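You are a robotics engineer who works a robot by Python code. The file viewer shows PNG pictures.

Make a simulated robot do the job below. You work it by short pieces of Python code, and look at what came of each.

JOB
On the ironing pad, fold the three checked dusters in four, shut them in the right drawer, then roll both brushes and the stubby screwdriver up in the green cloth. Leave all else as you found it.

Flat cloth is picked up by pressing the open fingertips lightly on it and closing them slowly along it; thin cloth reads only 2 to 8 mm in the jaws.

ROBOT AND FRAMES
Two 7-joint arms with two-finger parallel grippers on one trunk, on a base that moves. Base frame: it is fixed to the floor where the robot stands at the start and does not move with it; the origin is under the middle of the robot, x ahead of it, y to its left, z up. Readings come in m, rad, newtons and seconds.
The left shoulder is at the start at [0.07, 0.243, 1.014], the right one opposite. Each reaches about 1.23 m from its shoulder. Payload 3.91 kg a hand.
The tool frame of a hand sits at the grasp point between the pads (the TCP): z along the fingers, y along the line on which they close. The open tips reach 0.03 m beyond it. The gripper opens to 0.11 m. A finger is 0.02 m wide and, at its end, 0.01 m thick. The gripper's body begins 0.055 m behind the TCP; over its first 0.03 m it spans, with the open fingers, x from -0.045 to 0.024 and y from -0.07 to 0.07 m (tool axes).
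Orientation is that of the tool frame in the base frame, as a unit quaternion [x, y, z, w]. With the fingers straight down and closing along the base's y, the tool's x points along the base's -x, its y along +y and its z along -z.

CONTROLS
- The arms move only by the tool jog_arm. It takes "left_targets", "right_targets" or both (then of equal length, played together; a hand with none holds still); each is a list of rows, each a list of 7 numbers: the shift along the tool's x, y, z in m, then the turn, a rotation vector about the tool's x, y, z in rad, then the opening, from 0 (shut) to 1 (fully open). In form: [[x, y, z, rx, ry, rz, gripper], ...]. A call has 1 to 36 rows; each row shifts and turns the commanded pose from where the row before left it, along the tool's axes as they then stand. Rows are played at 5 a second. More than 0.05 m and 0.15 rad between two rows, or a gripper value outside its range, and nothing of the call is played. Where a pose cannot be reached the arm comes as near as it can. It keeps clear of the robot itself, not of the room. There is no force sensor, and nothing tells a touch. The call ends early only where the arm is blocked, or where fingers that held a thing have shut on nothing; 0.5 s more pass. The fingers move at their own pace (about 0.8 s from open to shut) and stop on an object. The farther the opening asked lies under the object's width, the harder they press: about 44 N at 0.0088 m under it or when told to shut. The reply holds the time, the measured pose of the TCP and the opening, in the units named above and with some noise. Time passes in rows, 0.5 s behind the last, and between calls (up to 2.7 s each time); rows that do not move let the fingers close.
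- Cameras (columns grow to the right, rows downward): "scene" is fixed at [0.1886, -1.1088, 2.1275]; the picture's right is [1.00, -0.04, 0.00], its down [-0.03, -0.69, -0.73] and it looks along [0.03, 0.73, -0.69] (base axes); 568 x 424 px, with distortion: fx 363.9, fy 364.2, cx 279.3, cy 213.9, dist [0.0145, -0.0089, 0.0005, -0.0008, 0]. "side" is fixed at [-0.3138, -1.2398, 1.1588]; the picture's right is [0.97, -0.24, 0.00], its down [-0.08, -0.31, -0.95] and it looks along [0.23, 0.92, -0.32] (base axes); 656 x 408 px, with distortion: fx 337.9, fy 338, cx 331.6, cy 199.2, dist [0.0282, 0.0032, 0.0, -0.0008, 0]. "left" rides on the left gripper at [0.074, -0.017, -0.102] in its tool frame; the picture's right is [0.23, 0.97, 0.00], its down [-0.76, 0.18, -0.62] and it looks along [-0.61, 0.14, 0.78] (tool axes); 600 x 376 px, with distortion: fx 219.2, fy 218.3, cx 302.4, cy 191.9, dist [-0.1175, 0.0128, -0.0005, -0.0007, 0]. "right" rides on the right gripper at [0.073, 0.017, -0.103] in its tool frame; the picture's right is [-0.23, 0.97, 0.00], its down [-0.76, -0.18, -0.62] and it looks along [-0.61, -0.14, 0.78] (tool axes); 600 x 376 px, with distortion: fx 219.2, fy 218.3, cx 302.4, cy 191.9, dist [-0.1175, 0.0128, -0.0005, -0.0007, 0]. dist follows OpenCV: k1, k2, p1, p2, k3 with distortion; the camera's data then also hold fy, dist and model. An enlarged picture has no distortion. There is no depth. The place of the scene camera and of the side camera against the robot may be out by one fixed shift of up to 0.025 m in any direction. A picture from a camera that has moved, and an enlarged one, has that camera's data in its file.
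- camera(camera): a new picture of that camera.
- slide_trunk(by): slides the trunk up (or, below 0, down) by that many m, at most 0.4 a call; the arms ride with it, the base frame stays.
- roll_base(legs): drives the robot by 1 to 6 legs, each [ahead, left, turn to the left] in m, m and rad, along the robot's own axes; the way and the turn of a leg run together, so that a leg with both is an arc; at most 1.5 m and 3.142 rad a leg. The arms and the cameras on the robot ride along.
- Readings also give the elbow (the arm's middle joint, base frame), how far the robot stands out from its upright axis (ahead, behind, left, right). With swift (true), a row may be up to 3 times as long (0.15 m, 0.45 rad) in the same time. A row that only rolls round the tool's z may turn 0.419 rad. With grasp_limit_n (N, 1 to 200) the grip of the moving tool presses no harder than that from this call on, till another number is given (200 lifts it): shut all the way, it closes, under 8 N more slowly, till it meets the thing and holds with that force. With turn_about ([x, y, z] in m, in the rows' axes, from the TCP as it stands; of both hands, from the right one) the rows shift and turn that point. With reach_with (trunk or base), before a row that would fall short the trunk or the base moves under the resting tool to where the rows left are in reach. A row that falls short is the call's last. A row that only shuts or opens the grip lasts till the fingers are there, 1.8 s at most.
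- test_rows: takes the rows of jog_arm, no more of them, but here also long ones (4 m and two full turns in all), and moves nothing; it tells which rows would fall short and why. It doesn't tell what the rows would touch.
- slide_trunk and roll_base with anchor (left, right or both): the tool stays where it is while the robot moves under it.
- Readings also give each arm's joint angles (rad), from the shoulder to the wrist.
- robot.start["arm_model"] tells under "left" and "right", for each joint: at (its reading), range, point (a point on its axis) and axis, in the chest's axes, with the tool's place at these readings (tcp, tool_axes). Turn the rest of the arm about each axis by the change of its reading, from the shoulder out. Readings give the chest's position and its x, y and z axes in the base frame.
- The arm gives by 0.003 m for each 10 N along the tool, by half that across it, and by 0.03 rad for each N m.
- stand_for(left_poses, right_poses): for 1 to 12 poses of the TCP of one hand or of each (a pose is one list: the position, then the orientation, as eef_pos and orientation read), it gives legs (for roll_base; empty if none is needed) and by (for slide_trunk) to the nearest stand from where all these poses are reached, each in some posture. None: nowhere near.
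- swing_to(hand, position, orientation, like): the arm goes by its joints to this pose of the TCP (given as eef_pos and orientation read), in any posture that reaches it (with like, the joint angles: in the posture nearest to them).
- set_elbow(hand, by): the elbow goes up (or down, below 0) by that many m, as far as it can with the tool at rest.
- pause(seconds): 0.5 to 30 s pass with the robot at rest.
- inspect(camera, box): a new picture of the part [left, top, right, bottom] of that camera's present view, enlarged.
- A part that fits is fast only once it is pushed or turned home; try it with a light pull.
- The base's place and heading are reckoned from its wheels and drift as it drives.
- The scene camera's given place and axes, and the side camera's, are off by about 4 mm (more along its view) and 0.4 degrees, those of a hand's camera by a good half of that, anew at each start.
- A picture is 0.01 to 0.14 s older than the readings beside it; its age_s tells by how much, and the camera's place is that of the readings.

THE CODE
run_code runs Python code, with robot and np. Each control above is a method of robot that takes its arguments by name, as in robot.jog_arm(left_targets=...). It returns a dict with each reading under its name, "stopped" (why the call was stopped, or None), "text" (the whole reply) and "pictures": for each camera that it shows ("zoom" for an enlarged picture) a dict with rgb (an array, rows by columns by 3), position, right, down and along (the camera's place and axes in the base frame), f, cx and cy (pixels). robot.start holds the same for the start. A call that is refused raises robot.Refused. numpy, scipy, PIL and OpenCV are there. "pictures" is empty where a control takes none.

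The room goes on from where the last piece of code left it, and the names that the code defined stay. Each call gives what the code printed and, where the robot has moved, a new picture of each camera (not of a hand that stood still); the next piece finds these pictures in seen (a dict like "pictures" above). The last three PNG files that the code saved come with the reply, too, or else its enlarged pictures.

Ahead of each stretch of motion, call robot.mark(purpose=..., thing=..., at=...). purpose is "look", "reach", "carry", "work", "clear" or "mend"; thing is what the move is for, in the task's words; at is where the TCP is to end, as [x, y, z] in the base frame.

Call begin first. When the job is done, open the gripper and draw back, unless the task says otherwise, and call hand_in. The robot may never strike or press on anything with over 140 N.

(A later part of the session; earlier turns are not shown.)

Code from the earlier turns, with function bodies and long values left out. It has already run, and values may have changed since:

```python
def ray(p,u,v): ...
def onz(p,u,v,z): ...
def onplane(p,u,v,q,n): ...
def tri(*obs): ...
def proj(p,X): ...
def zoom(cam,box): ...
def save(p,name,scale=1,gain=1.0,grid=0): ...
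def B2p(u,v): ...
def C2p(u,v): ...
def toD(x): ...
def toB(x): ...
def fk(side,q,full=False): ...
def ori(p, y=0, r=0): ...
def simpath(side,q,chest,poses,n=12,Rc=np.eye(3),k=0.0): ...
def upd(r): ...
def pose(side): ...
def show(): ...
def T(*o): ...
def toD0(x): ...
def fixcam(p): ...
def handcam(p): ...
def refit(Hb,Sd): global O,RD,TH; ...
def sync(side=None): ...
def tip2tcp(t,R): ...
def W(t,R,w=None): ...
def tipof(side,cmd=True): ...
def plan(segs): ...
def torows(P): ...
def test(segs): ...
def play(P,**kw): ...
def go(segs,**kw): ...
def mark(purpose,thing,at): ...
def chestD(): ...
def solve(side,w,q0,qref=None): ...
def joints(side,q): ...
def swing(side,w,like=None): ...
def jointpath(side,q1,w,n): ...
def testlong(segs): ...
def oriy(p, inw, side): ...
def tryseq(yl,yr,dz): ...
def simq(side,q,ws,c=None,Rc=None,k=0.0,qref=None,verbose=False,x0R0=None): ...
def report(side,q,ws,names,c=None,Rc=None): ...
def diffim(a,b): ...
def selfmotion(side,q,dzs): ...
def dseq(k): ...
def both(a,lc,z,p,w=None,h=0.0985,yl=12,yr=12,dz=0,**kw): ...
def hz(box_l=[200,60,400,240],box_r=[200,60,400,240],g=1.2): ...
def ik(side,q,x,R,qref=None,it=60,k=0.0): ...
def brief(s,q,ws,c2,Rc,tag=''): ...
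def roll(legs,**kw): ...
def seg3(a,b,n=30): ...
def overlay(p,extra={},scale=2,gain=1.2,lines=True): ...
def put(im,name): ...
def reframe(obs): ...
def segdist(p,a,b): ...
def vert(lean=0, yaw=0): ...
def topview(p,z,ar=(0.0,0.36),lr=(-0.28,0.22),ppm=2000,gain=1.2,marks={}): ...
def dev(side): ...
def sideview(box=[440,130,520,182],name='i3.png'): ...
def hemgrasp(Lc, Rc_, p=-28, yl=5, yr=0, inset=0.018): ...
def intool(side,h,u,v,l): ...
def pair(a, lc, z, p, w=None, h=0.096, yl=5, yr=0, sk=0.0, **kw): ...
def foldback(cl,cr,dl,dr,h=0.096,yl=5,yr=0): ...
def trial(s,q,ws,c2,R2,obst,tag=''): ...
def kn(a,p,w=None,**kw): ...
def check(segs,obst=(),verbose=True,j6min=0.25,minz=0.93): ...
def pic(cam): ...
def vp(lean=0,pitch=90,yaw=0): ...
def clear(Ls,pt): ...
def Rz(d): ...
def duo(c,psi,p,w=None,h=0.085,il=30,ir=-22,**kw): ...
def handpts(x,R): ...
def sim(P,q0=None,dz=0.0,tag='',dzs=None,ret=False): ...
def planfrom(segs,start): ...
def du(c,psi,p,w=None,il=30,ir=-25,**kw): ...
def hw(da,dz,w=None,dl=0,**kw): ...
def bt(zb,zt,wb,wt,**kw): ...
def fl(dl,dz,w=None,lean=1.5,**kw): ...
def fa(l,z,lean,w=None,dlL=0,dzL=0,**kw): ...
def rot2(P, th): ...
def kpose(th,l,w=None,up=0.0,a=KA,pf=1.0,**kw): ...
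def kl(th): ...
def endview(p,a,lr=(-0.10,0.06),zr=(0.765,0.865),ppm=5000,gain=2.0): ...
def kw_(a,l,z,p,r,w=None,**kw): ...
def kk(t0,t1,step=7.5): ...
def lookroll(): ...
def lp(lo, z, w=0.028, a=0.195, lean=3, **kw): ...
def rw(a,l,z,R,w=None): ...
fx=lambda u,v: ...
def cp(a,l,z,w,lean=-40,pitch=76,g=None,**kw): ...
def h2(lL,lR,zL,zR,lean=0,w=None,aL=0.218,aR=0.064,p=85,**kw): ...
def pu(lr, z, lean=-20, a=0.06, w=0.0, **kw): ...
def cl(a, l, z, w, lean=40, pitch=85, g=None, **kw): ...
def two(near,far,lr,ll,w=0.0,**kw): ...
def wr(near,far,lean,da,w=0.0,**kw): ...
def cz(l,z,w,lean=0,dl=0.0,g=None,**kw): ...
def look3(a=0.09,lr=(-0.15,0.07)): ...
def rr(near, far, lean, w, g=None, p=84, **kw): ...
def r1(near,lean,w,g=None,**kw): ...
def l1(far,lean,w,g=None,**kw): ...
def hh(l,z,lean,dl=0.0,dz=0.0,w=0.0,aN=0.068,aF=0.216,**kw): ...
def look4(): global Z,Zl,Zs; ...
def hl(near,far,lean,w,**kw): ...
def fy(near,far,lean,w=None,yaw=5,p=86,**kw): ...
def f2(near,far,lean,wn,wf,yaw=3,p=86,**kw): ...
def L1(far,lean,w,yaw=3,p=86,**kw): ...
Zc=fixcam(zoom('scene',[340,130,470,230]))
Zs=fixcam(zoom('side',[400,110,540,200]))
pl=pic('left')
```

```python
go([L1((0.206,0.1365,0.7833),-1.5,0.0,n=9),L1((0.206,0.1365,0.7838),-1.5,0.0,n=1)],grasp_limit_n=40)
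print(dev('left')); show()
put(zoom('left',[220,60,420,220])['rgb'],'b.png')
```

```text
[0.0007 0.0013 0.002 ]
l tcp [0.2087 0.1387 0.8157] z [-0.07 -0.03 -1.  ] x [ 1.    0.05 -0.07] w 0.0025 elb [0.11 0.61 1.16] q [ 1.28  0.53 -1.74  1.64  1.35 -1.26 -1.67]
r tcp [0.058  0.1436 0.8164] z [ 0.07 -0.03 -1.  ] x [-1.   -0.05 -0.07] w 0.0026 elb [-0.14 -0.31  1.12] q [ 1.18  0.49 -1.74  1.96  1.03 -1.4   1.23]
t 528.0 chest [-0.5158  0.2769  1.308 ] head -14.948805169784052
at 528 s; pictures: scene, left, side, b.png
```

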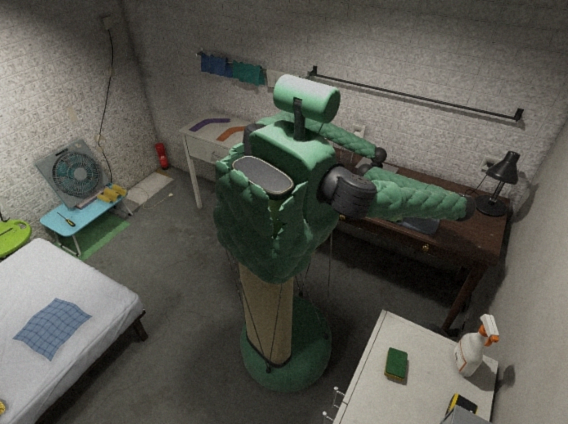

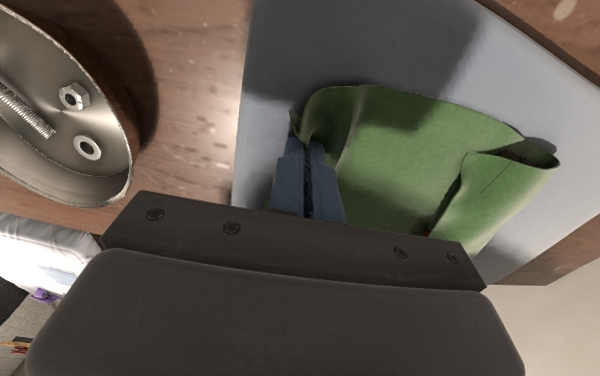

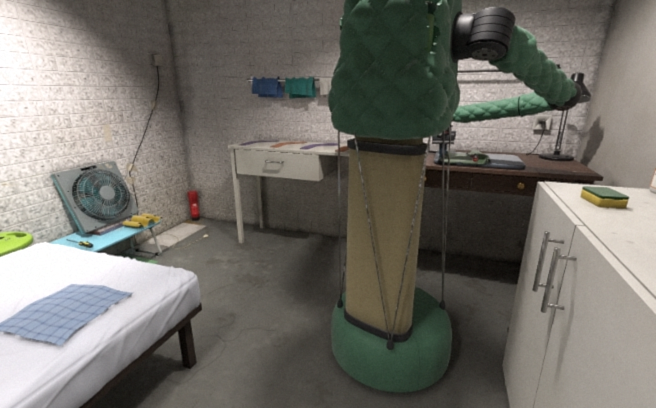

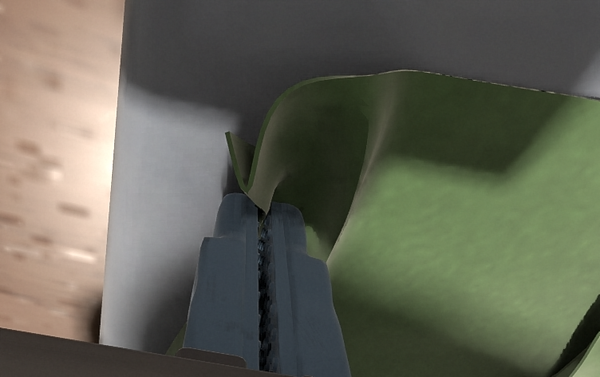

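```python
segs=[f2((0.059,0.132,0.806),(0.207,0.128,0.806),0,0,0,n=2),
      f2((0.061,0.108,0.848),(0.209,0.106,0.848),2,0,0,n=2),
      f2((0.065,0.058,0.895),(0.213,0.060,0.893),6,0,0,n=3),
      f2((0.070,-0.012,0.917),(0.218,-0.005,0.913),12,0,0,n=3)]
segs2=[f2((0.075,-0.072,0.895),(0.223,-0.062,0.892),19,0,0,n=3),
      f2((0.078,-0.110,0.848),(0.226,-0.098,0.846),25,0,0,n=3),
      f2((0.080,-0.130,0.806),(0.228,-0.114,0.804),27,0,0,n=3)]
print(sim(plan(segs+segs2)))
```

```text
l n 19 lim j2 0.17 |j6| 1.28 err 0.000 elb z>1.16 l>0.214 lamp arm 0.121 hand 0.125 bott 0.126 [ 1.31 -0.23 -1.85  0.68  1.5  -1.71 -1.86] [0.05 0.21 1.16]
 r n 19 lim j4 0.46 |j6| 1.01 err 0.000 elb z>1.12 l>-0.466 lamp arm 0.141 hand 0.145 bott 0.210 [ 1.09  0.98 -1.53  1.78  1.66 -1.01  0.37] [-0.35 -0.46  1.16]
   hand-hand 0.023 arm-arm 0.070
{'left': array([ 1.3067, -0.2312, -1.8502,  0.6793,  1.4996, -1.7064, -1.8594]), 'right': array([ 1.0857,  0.9818, -1.5253,  1.7814,  1.6561, -1.0101,  0.3672])}
at 528 s; pictures: none, as the robot has not moved
```

```python
mark('work','green cloth',[0.070,-0.018,0.946])
go(segs,grasp_limit_n=40)
show()
look3(0.05,lr=(-0.15,0.09))
```

```text
l tcp [ 0.2201 -0.0119  0.943 ] z [-0.08  0.2  -0.98] x [ 1.    0.07 -0.06] w 0.0025 elb [0.14 0.44 1.24] q [ 1.45  0.22 -1.72  1.41  1.52 -1.58 -1.62]
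r tcp [ 0.0681 -0.0187  0.9461] z [ 0.06  0.21 -0.98] x [-1.   -0.04 -0.07] w 0.0026 elb [-0.27 -0.44  1.2 ] q [ 1.28  0.86 -1.57  2.06  1.37 -1.26  0.9 ]
t 531.2 chest [-0.5151  0.2722  1.308 ] head -14.948805169784052
at 531 s; pictures: scene, right, left, side, b.png, c.png, a.png
```

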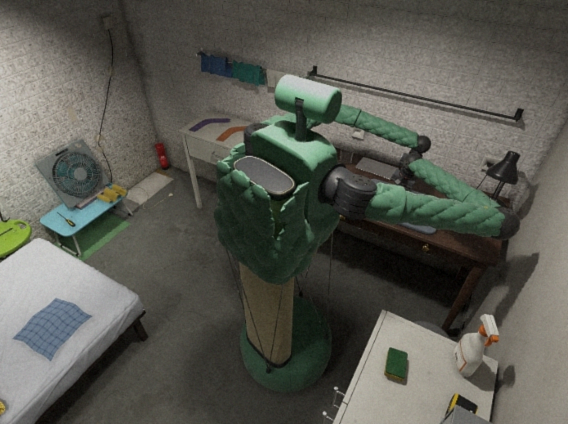

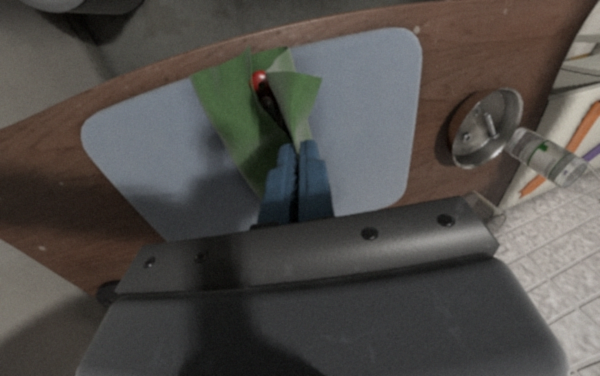

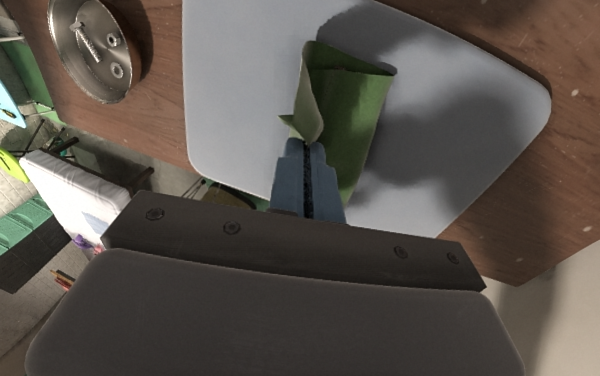

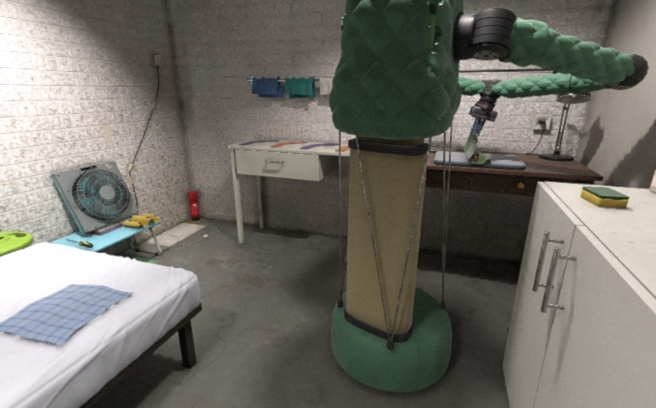

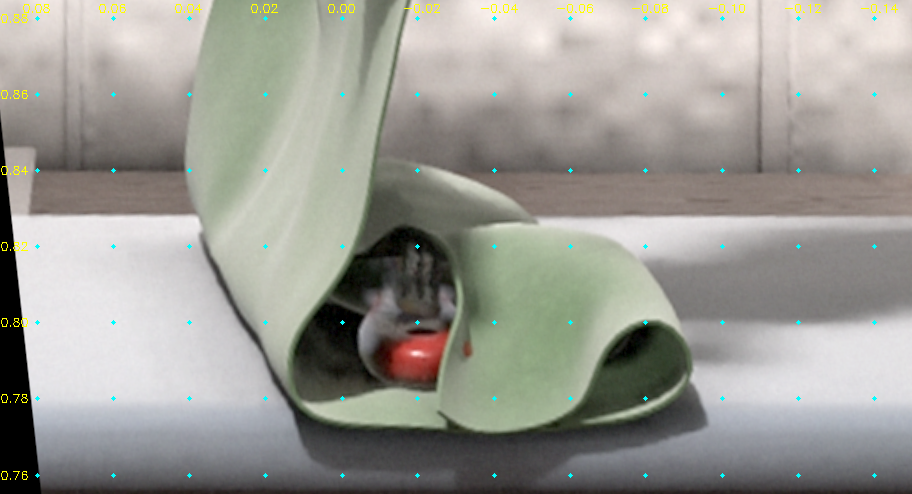

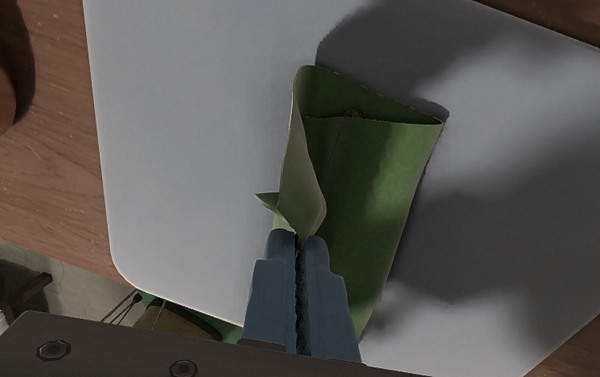

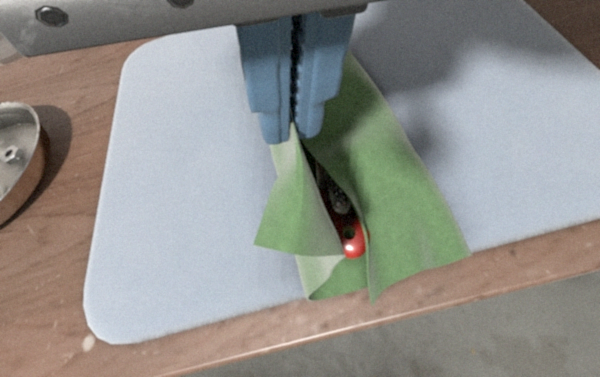

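```python
mark('work','green cloth',[0.078,-0.143,0.833])
go(segs2,grasp_limit_n=40)
show(); print(dev('left'),dev('right'))
look3(0.05,lr=(-0.17,0.07))
```

```text
l tcp [ 0.2312 -0.1275  0.8316] z [-0.09  0.45 -0.89] x [ 0.99  0.09 -0.06] w 0.0025 elb [0.06 0.23 1.17] q [ 1.32 -0.19 -1.83  0.76  1.49 -1.71 -1.81]
r tcp [ 0.0785 -0.1436  0.8324] z [ 0.05  0.45 -0.89] x [-1.   -0.02 -0.06] w 0.0026 elb [-0.35 -0.47  1.16] q [ 1.09  0.99 -1.52  1.81  1.63 -1.01  0.4 ]
t 533.7 chest [-0.5158  0.2696  1.3072] head -14.948805169784052
[0.0004 0.     0.0009] [-0.0001  0.0001 -0.0003]
at 535 s; pictures: scene, right, left, side, b.png, c.png, a.png
```

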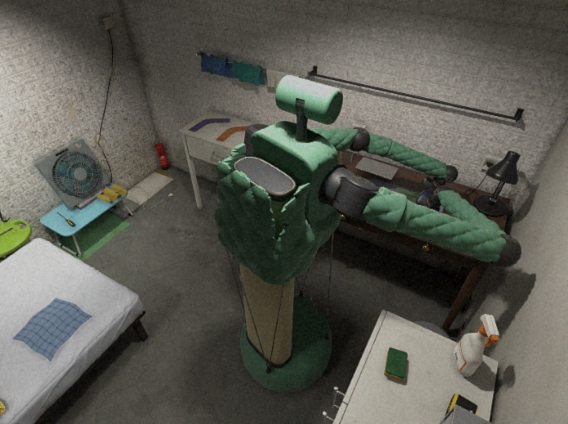

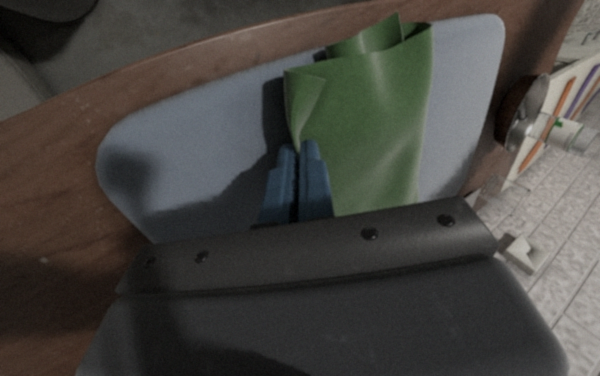

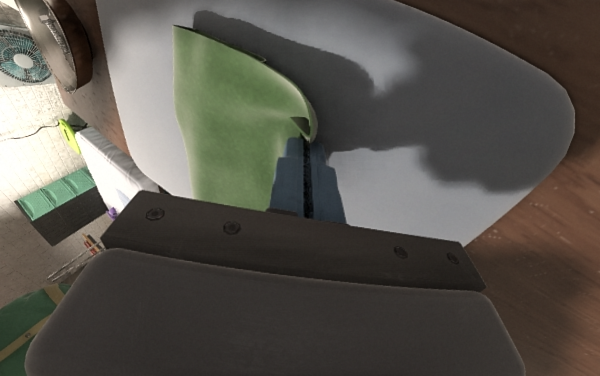

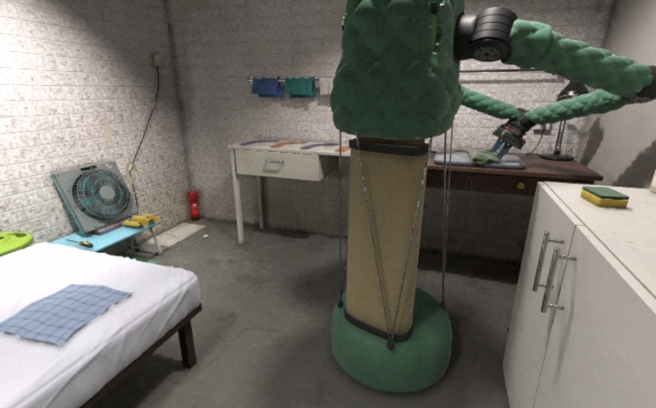

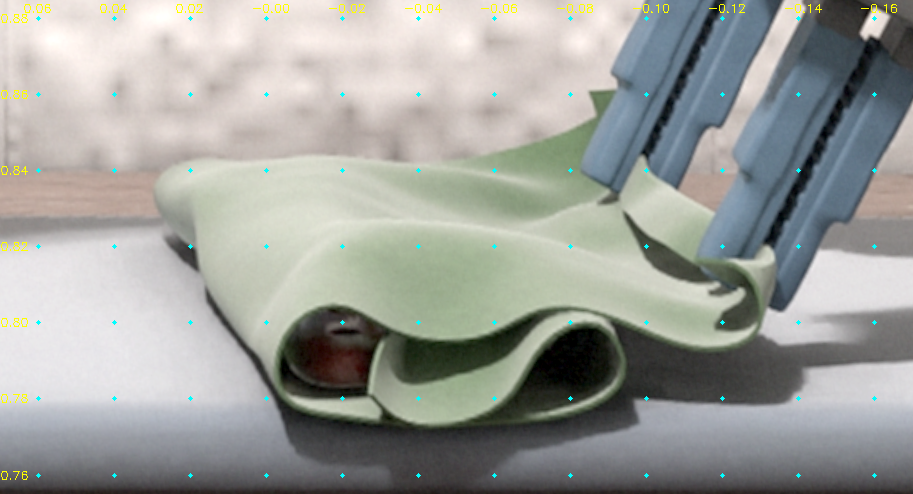

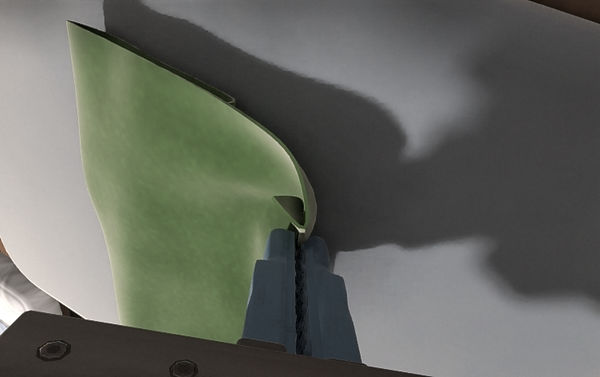

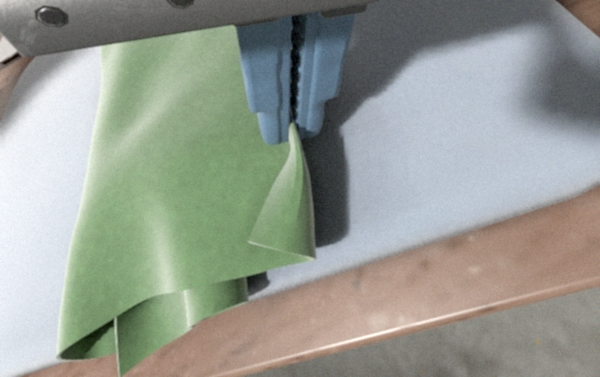

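```python
segs=[f2((0.080,-0.132,0.799),(0.228,-0.116,0.798),25,0.020,0.020,n=3),
      f2((0.080,-0.150,0.797),(0.228,-0.134,0.796),20,0.024,0.024,n=2),
      f2((0.080,-0.175,0.803),(0.228,-0.158,0.802),14,0.026,0.026,n=2),
      f2((0.078,-0.172,0.835),(0.226,-0.155,0.835),10,0.04,0.04,n=1),
      f2((0.066,-0.120,0.872),(0.214,-0.100,0.872),5,0.07,0.07,n=2),
      f2((0.056,-0.060,0.880),(0.204,-0.040,0.880),0,0.10,0.10,n=2)]
print(sim(plan(segs)))
```

```text
l n 12 lim j2 0.20 |j6| 1.39 err 0.000 elb z>1.16 l>0.219 lamp arm 0.116 hand 0.120 bott 0.186 [ 1.37  0.24 -1.68  1.42  1.47 -1.39 -1.63] [0.13 0.44 1.2 ]
 r n 12 lim j4 0.46 |j6| 1.02 err 0.000 elb z>1.15 l>-0.477 lamp arm 0.137 hand 0.141 bott 0.211 [ 1.26  0.86 -1.62  2.05  1.2  -1.38  0.92] [-0.27 -0.45  1.19]
   hand-hand 0.024 arm-arm 0.072
{'left': array([ 1.3715,  0.2392, -1.682 ,  1.4242,  1.4709, -1.3867, -1.6316]), 'right': array([ 1.2624,  0.8593, -1.6239,  2.0543,  1.1965, -1.376 ,  0.9237])}
at 535 s; pictures: none, as the robot has not moved
```

```python
mark('clear','green cloth',[0.054,-0.06,0.91])
go(segs,grasp_limit_n=40)
show()
look3(0.05,lr=(-0.19,0.07))
```

```text
left off [0.0012 0.0027 0.0006] [ 0.0044 -0.0009 -0.0008]
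right off [0.0004 0.0027 0.0004] [ 0.0003  0.0009 -0.0051]
l tcp [ 0.2073 -0.0372  0.9105] z [-0.07  0.   -1.  ] x [ 1.    0.05 -0.07] w 0.0998 elb [0.13 0.45 1.21] q [ 1.39  0.24 -1.7   1.45  1.48 -1.38 -1.61]
r tcp [ 0.0543 -0.0575  0.9103] z [ 0.07  0.   -1.  ] x [-1.   -0.05 -0.07] w 0.0997 elb [-0.27 -0.44  1.2 ] q [ 1.27  0.87 -1.63  2.08  1.19 -1.38  0.94]
t 538.6 chest [-0.5152  0.2725  1.307 ] head -14.948805169784052
at 539 s; pictures: scene, right, left, side, b.png, c.png, a.png
```

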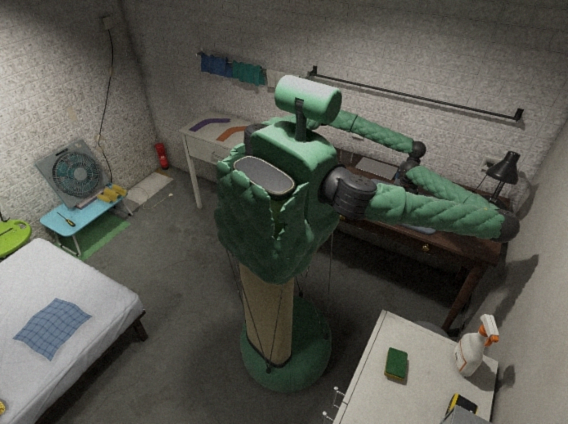

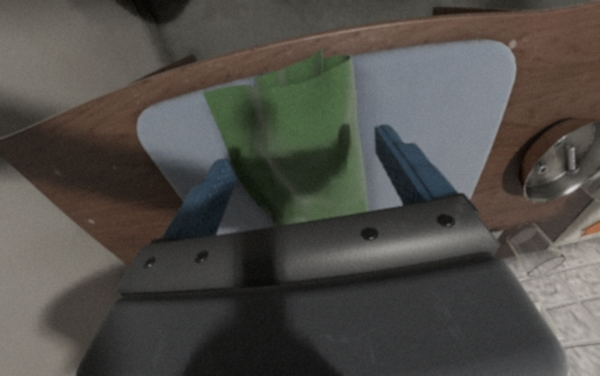

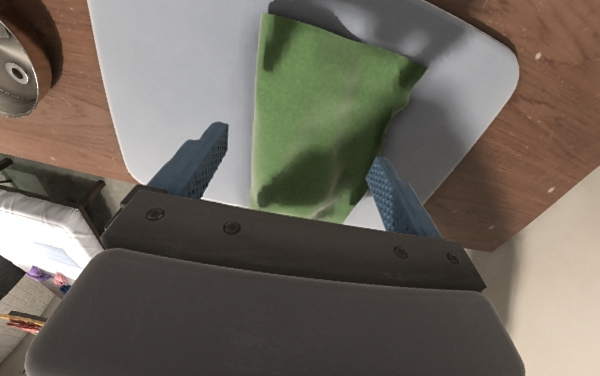

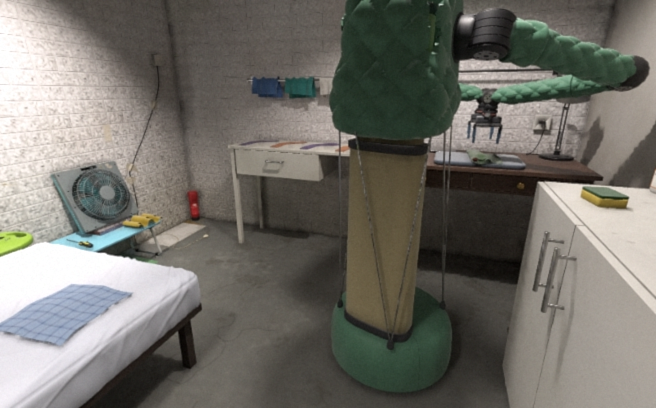

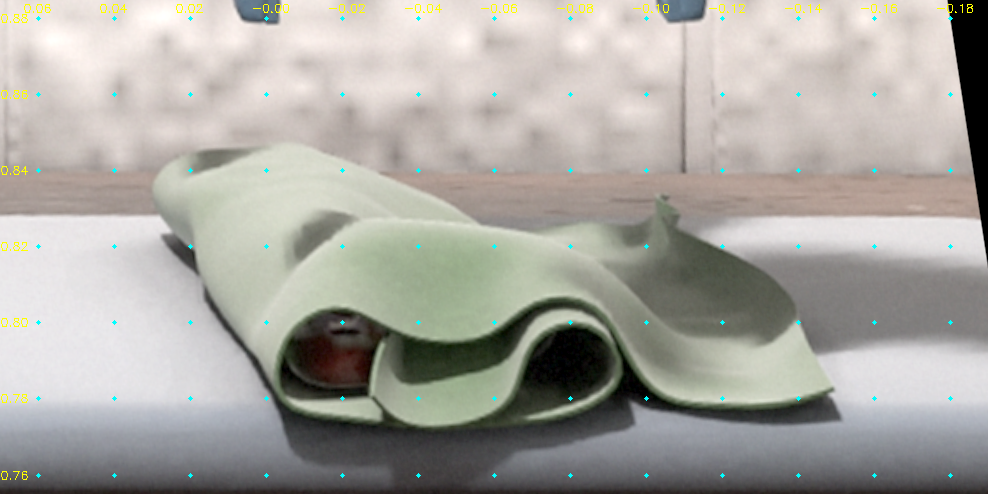

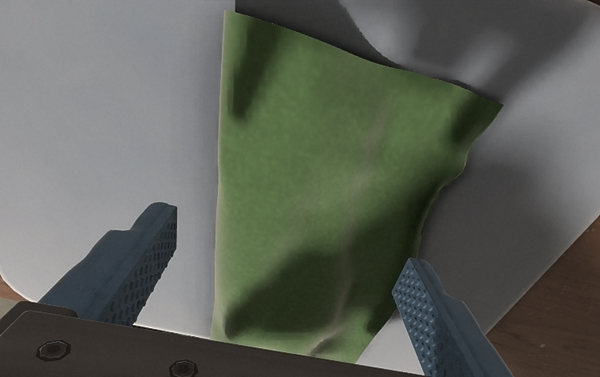

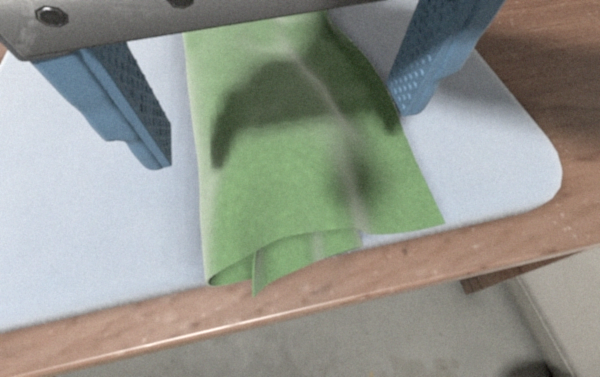

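```python
pl=pic('left'); pr=pic('right')
put(topview(pl,0.797,ar=(0.10,0.32),lr=(-0.18,0.08),ppm=3000,gain=1.5),'a.png')
put(topview(pr,0.797,ar=(-0.02,0.20),lr=(-0.18,0.08),ppm=3000,gain=1.5),'b.png')
Zs=fixcam(zoom('side',[455,136,512,172])); put(Zs['rgb'],'c.png')
```

```text
at 539 s; pictures: a.png, b.png, c.png
```

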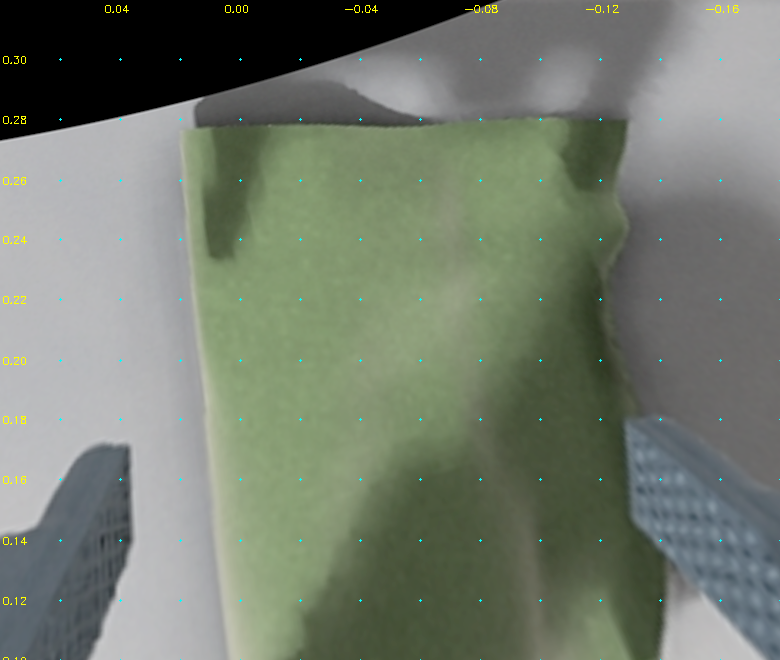

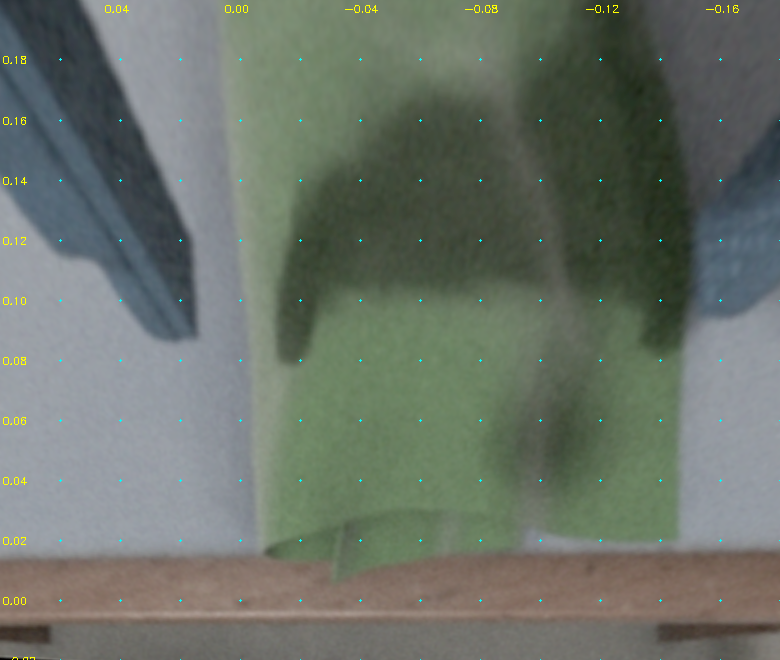

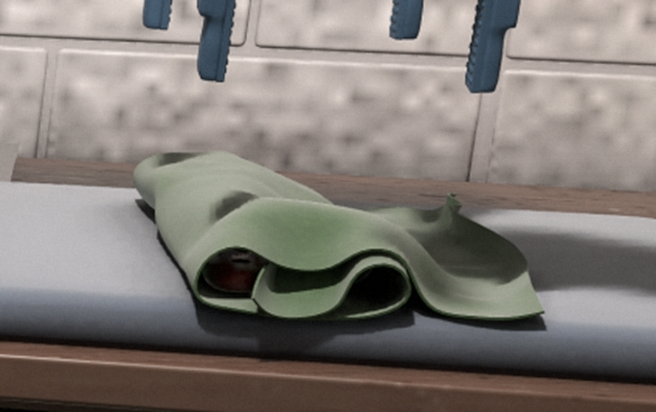

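```python
PC=83
sA=[f2((0.050,-0.049,0.835),(0.191,-0.029,0.835),-1,0.11,0.10,yaw=3,p=PC,n=2),
    f2((0.050,-0.049,0.803),(0.191,-0.029,0.803),-1,0.11,0.10,yaw=3,p=PC,n=2)]
sB=[f2((0.050,-0.049,0.7865),(0.191,-0.029,0.7862),-1,0.11,0.10,yaw=3,p=PC,n=2)]
sC=[f2((0.050,-0.028,0.7862),(0.191,-0.023,0.7860),-1,0.045,0.06,yaw=3,p=PC,n=6)]
sD=[f2((0.065,0.0,0.87),(0.206,0.005,0.87),28,0.0,0.0,yaw=3,p=PC,n=6),f2((0.070,-0.07,0.80),(0.211,-0.065,0.80),25,0.0,0.0,yaw=3,p=PC,n=6)]
print(sim(plan(sA+sB+sC+sD)))
```

```text
l n 24 lim j6 0.25 |j6| 1.29 err 0.000 elb z>1.15 l>0.289 lamp arm 0.172 hand 0.176 bott 0.150 [ 1.33 -0.07 -1.84  0.95  1.55 -1.68 -1.75] [0.09 0.29 1.17]
 r n 24 lim j4 0.46 |j6| 0.95 err 0.000 elb z>1.14 l>-0.458 lamp arm 0.196 hand 0.207 bott 0.223 [ 1.08  0.95 -1.55  1.89  1.48 -0.95  0.57] [-0.33 -0.46  1.14]
   hand-hand 0.027 arm-arm 0.088
{'left': array([ 1.3289, -0.067 , -1.8396,  0.9488,  1.5505, -1.6755, -1.7491]), 'right': array([ 1.0764,  0.9453, -1.5492,  1.886 ,  1.4771, -0.9519,  0.5721])}
at 539 s; pictures: none, as the robot has not moved
```

```python
mark('reach','green cloth',[0.046,-0.049,0.833])
go(sA,grasp_limit_n=40)
show(); print(dev('left'),dev('right'))
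look3(0.05,lr=(-0.17,0.07))
```

```text
l tcp [ 0.195  -0.0273  0.8334] z [-0.12 -0.03 -0.99] x [ 0.99  0.05 -0.12] w 0.0998 elb [0.12 0.46 1.16] q [ 1.3   0.25 -1.72  1.41  1.46 -1.31 -1.65]
r tcp [ 0.0466 -0.0481  0.8328] z [ 0.12 -0.01 -0.99] x [-0.99 -0.05 -0.12] w 0.1097 elb [-0.27 -0.43  1.16] q [ 1.18  0.84 -1.68  2.04  1.03 -1.28  0.99]
t 540.5 chest [-0.5155  0.2724  1.307 ] head -14.948805169784052
[0.0004 0.001  0.0006] [0.0003 0.0005 0.    ]
at 541 s; pictures: scene, right, left, side, b.png, c.png, a.png
```

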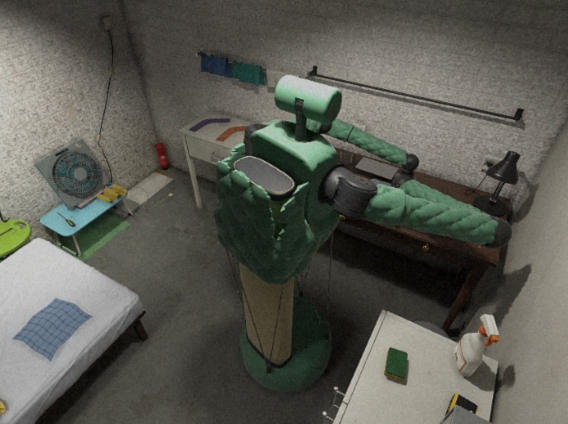

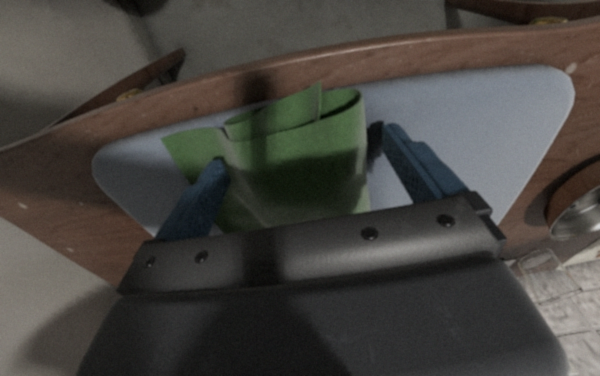

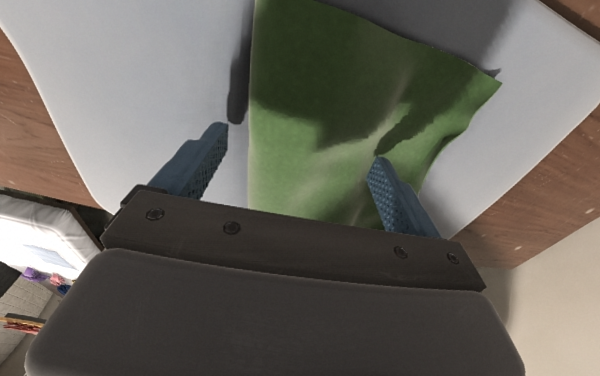

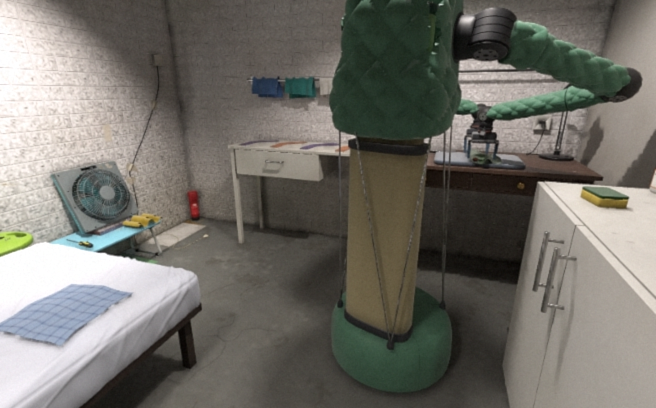

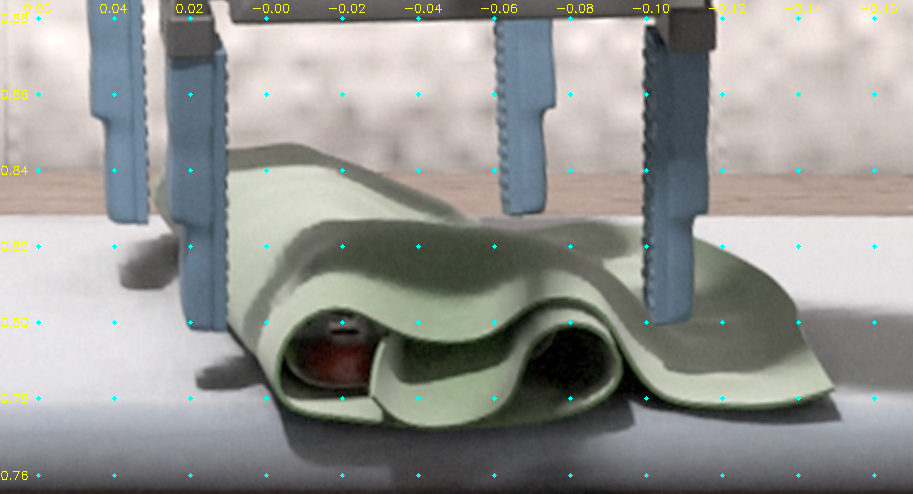

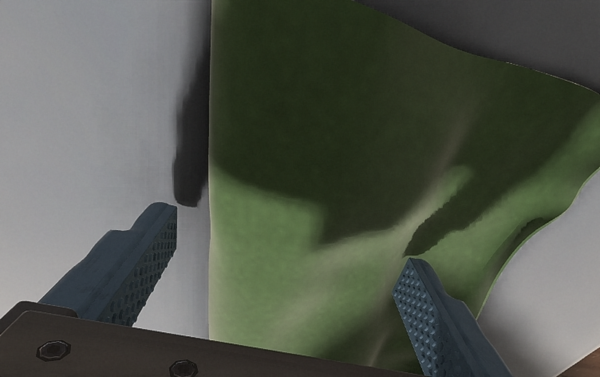

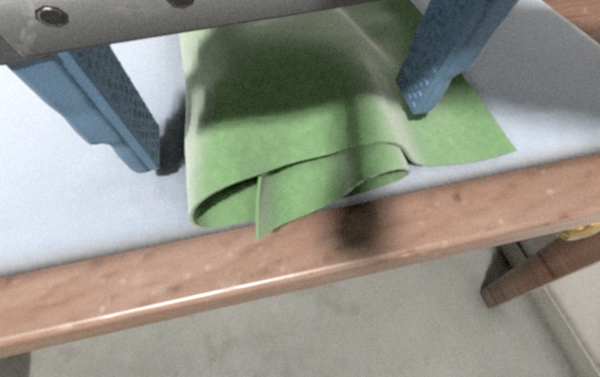

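```python
go([f2((0.050,-0.052,0.800),(0.191,-0.037,0.800),-1,0.11,0.11,yaw=3,p=PC,n=1),
    f2((0.050,-0.052,0.7868),(0.191,-0.037,0.7862),-1,0.11,0.11,yaw=3,p=PC,n=2)],grasp_limit_n=40)
print(dev('left'),dev('right'))
look3(0.05,lr=(-0.17,0.07))
```

```text
[0.0001 0.001  0.0006] [0.0006 0.0005 0.0006]
at 542 s; pictures: scene, right, left, side, b.png, c.png, a.png
```

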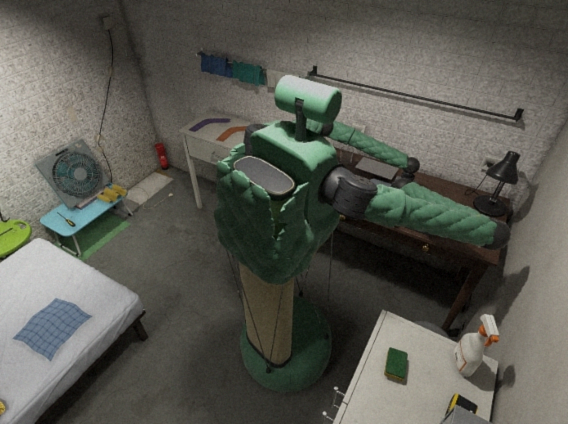

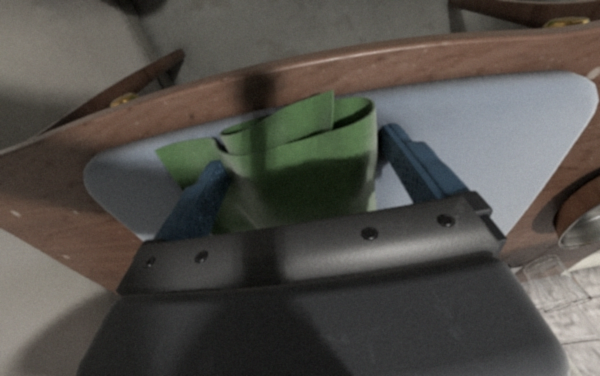

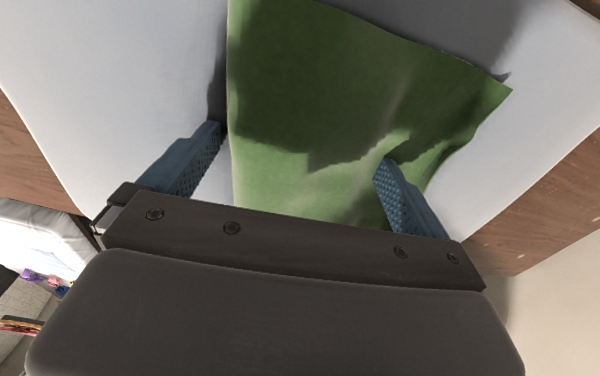

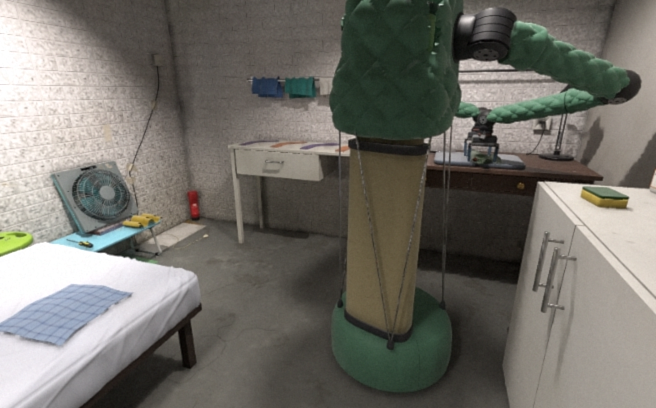

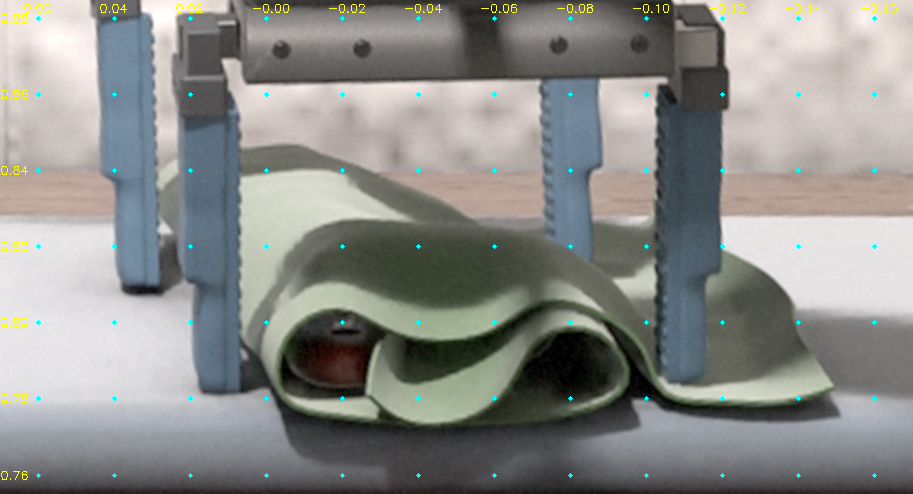

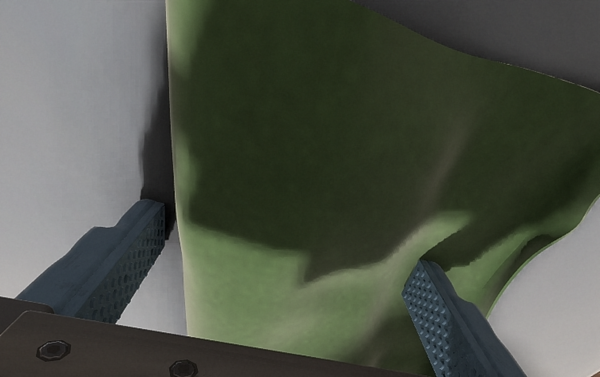

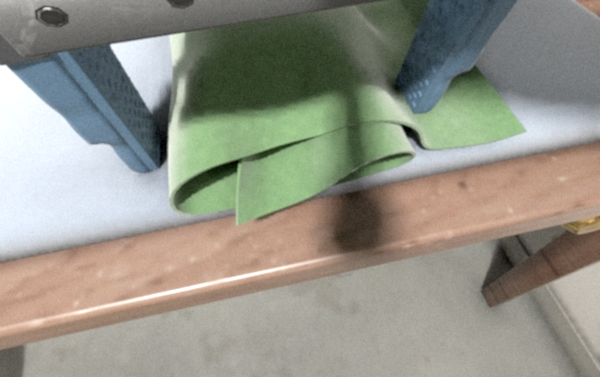

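```python
mark('work','green cloth',[0.046,-0.03,0.816])
go([f2((0.050,-0.031,0.7858),(0.191,-0.024,0.7855),-1,0.056,0.066,yaw=3,p=PC,n=8)],grasp_limit_n=40)
print(dev('left'),dev('right')); show()
look3(0.05,lr=(-0.17,0.07))
```

```text
[0.0002 0.0006 0.001 ] [ 0.0004 -0.0004  0.001 ]
l tcp [ 0.1948 -0.0227  0.8163] z [-0.12 -0.03 -0.99] x [ 0.99  0.05 -0.13] w 0.0658 elb [0.12 0.46 1.15] q [ 1.28  0.25 -1.72  1.4   1.45 -1.3  -1.66]
r tcp [ 0.0467 -0.0311  0.8166] z [ 0.12 -0.01 -0.99] x [-0.99 -0.05 -0.12] w 0.0557 elb [-0.26 -0.42  1.14] q [ 1.16  0.81 -1.69  2.03  0.99 -1.29  1.01]
t 544.1 chest [-0.5157  0.2728  1.3071] head -14.948805169784052
at 544 s; pictures: scene, right, left, side, b.png, c.png, a.png
```

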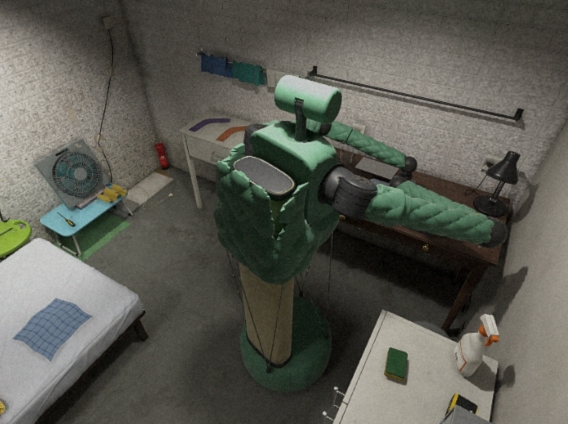

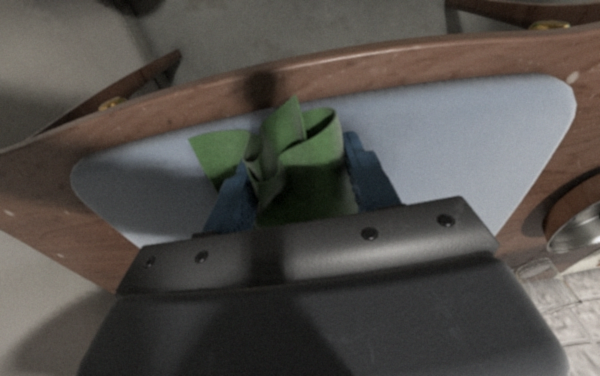

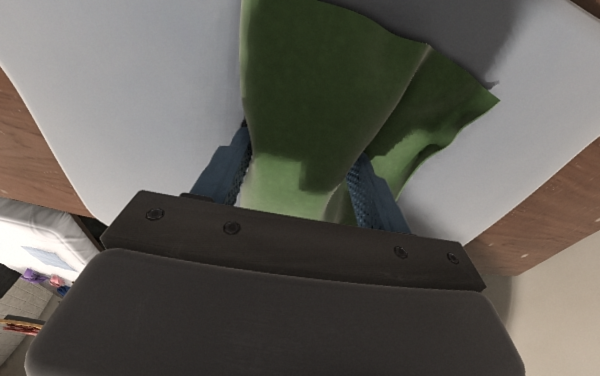

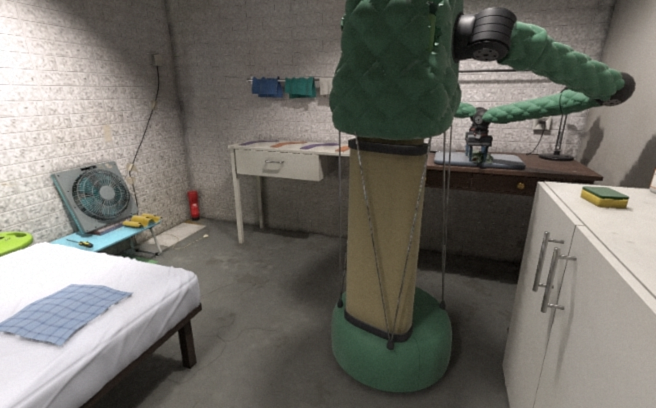

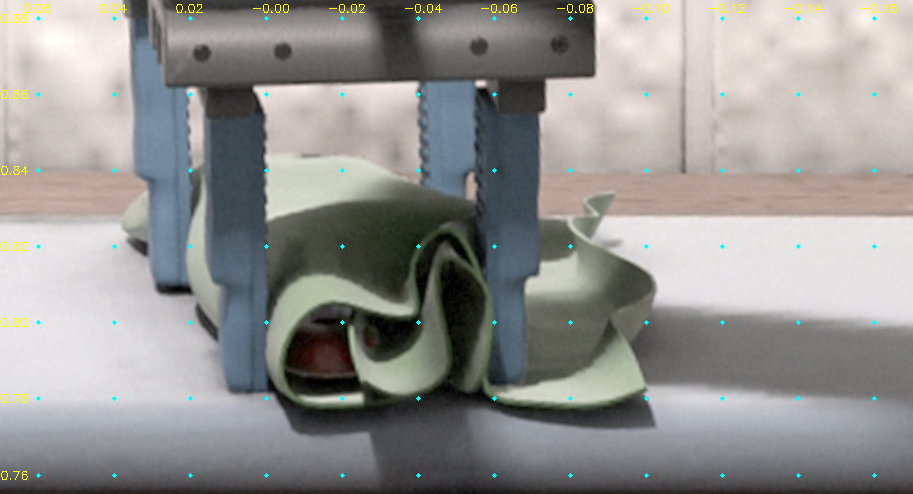

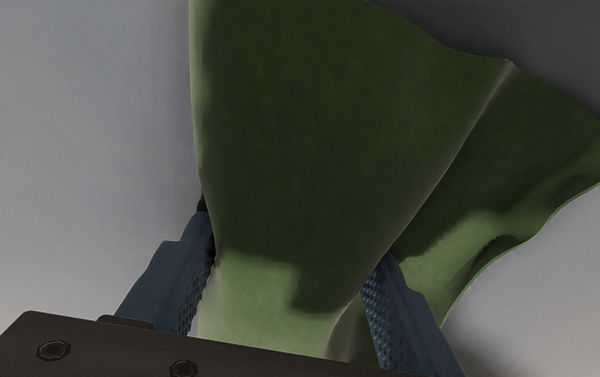

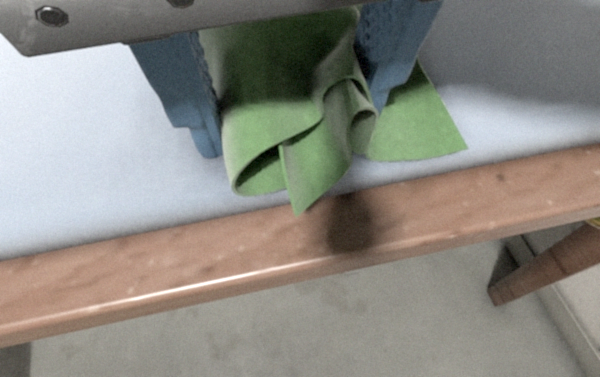

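```python
go([f2((0.050,-0.0255,0.7854),(0.191,-0.0225,0.7852),-1,0.032,0.046,yaw=3,p=PC,n=5),
    f2((0.050,-0.0255,0.7854),(0.191,-0.0225,0.7852),-1,0.0,0.0,yaw=3,p=PC,n=2)],grasp_limit_n=35)
print(dev('left'),dev('right')); show()
look3(0.05,lr=(-0.17,0.07))
```

```text
[0.     0.002  0.0009] [-0.0004 -0.0005  0.0018]
l tcp [ 0.1946 -0.0198  0.8159] z [-0.12 -0.02 -0.99] x [ 0.99  0.04 -0.12] w 0.0538 elb [0.12 0.46 1.15] q [ 1.28  0.25 -1.72  1.4   1.44 -1.3  -1.67]
r tcp [ 0.0459 -0.0257  0.817 ] z [ 0.13 -0.02 -0.99] x [-0.99 -0.05 -0.13] w 0.0256 elb [-0.26 -0.42  1.14] q [ 1.16  0.8  -1.68  2.03  0.98 -1.3   1.03]
t 546.3 chest [-0.5159  0.2733  1.3072] head -14.948805169784052
at 547 s; pictures: scene, right, left, side, b.png, c.png, a.png
```

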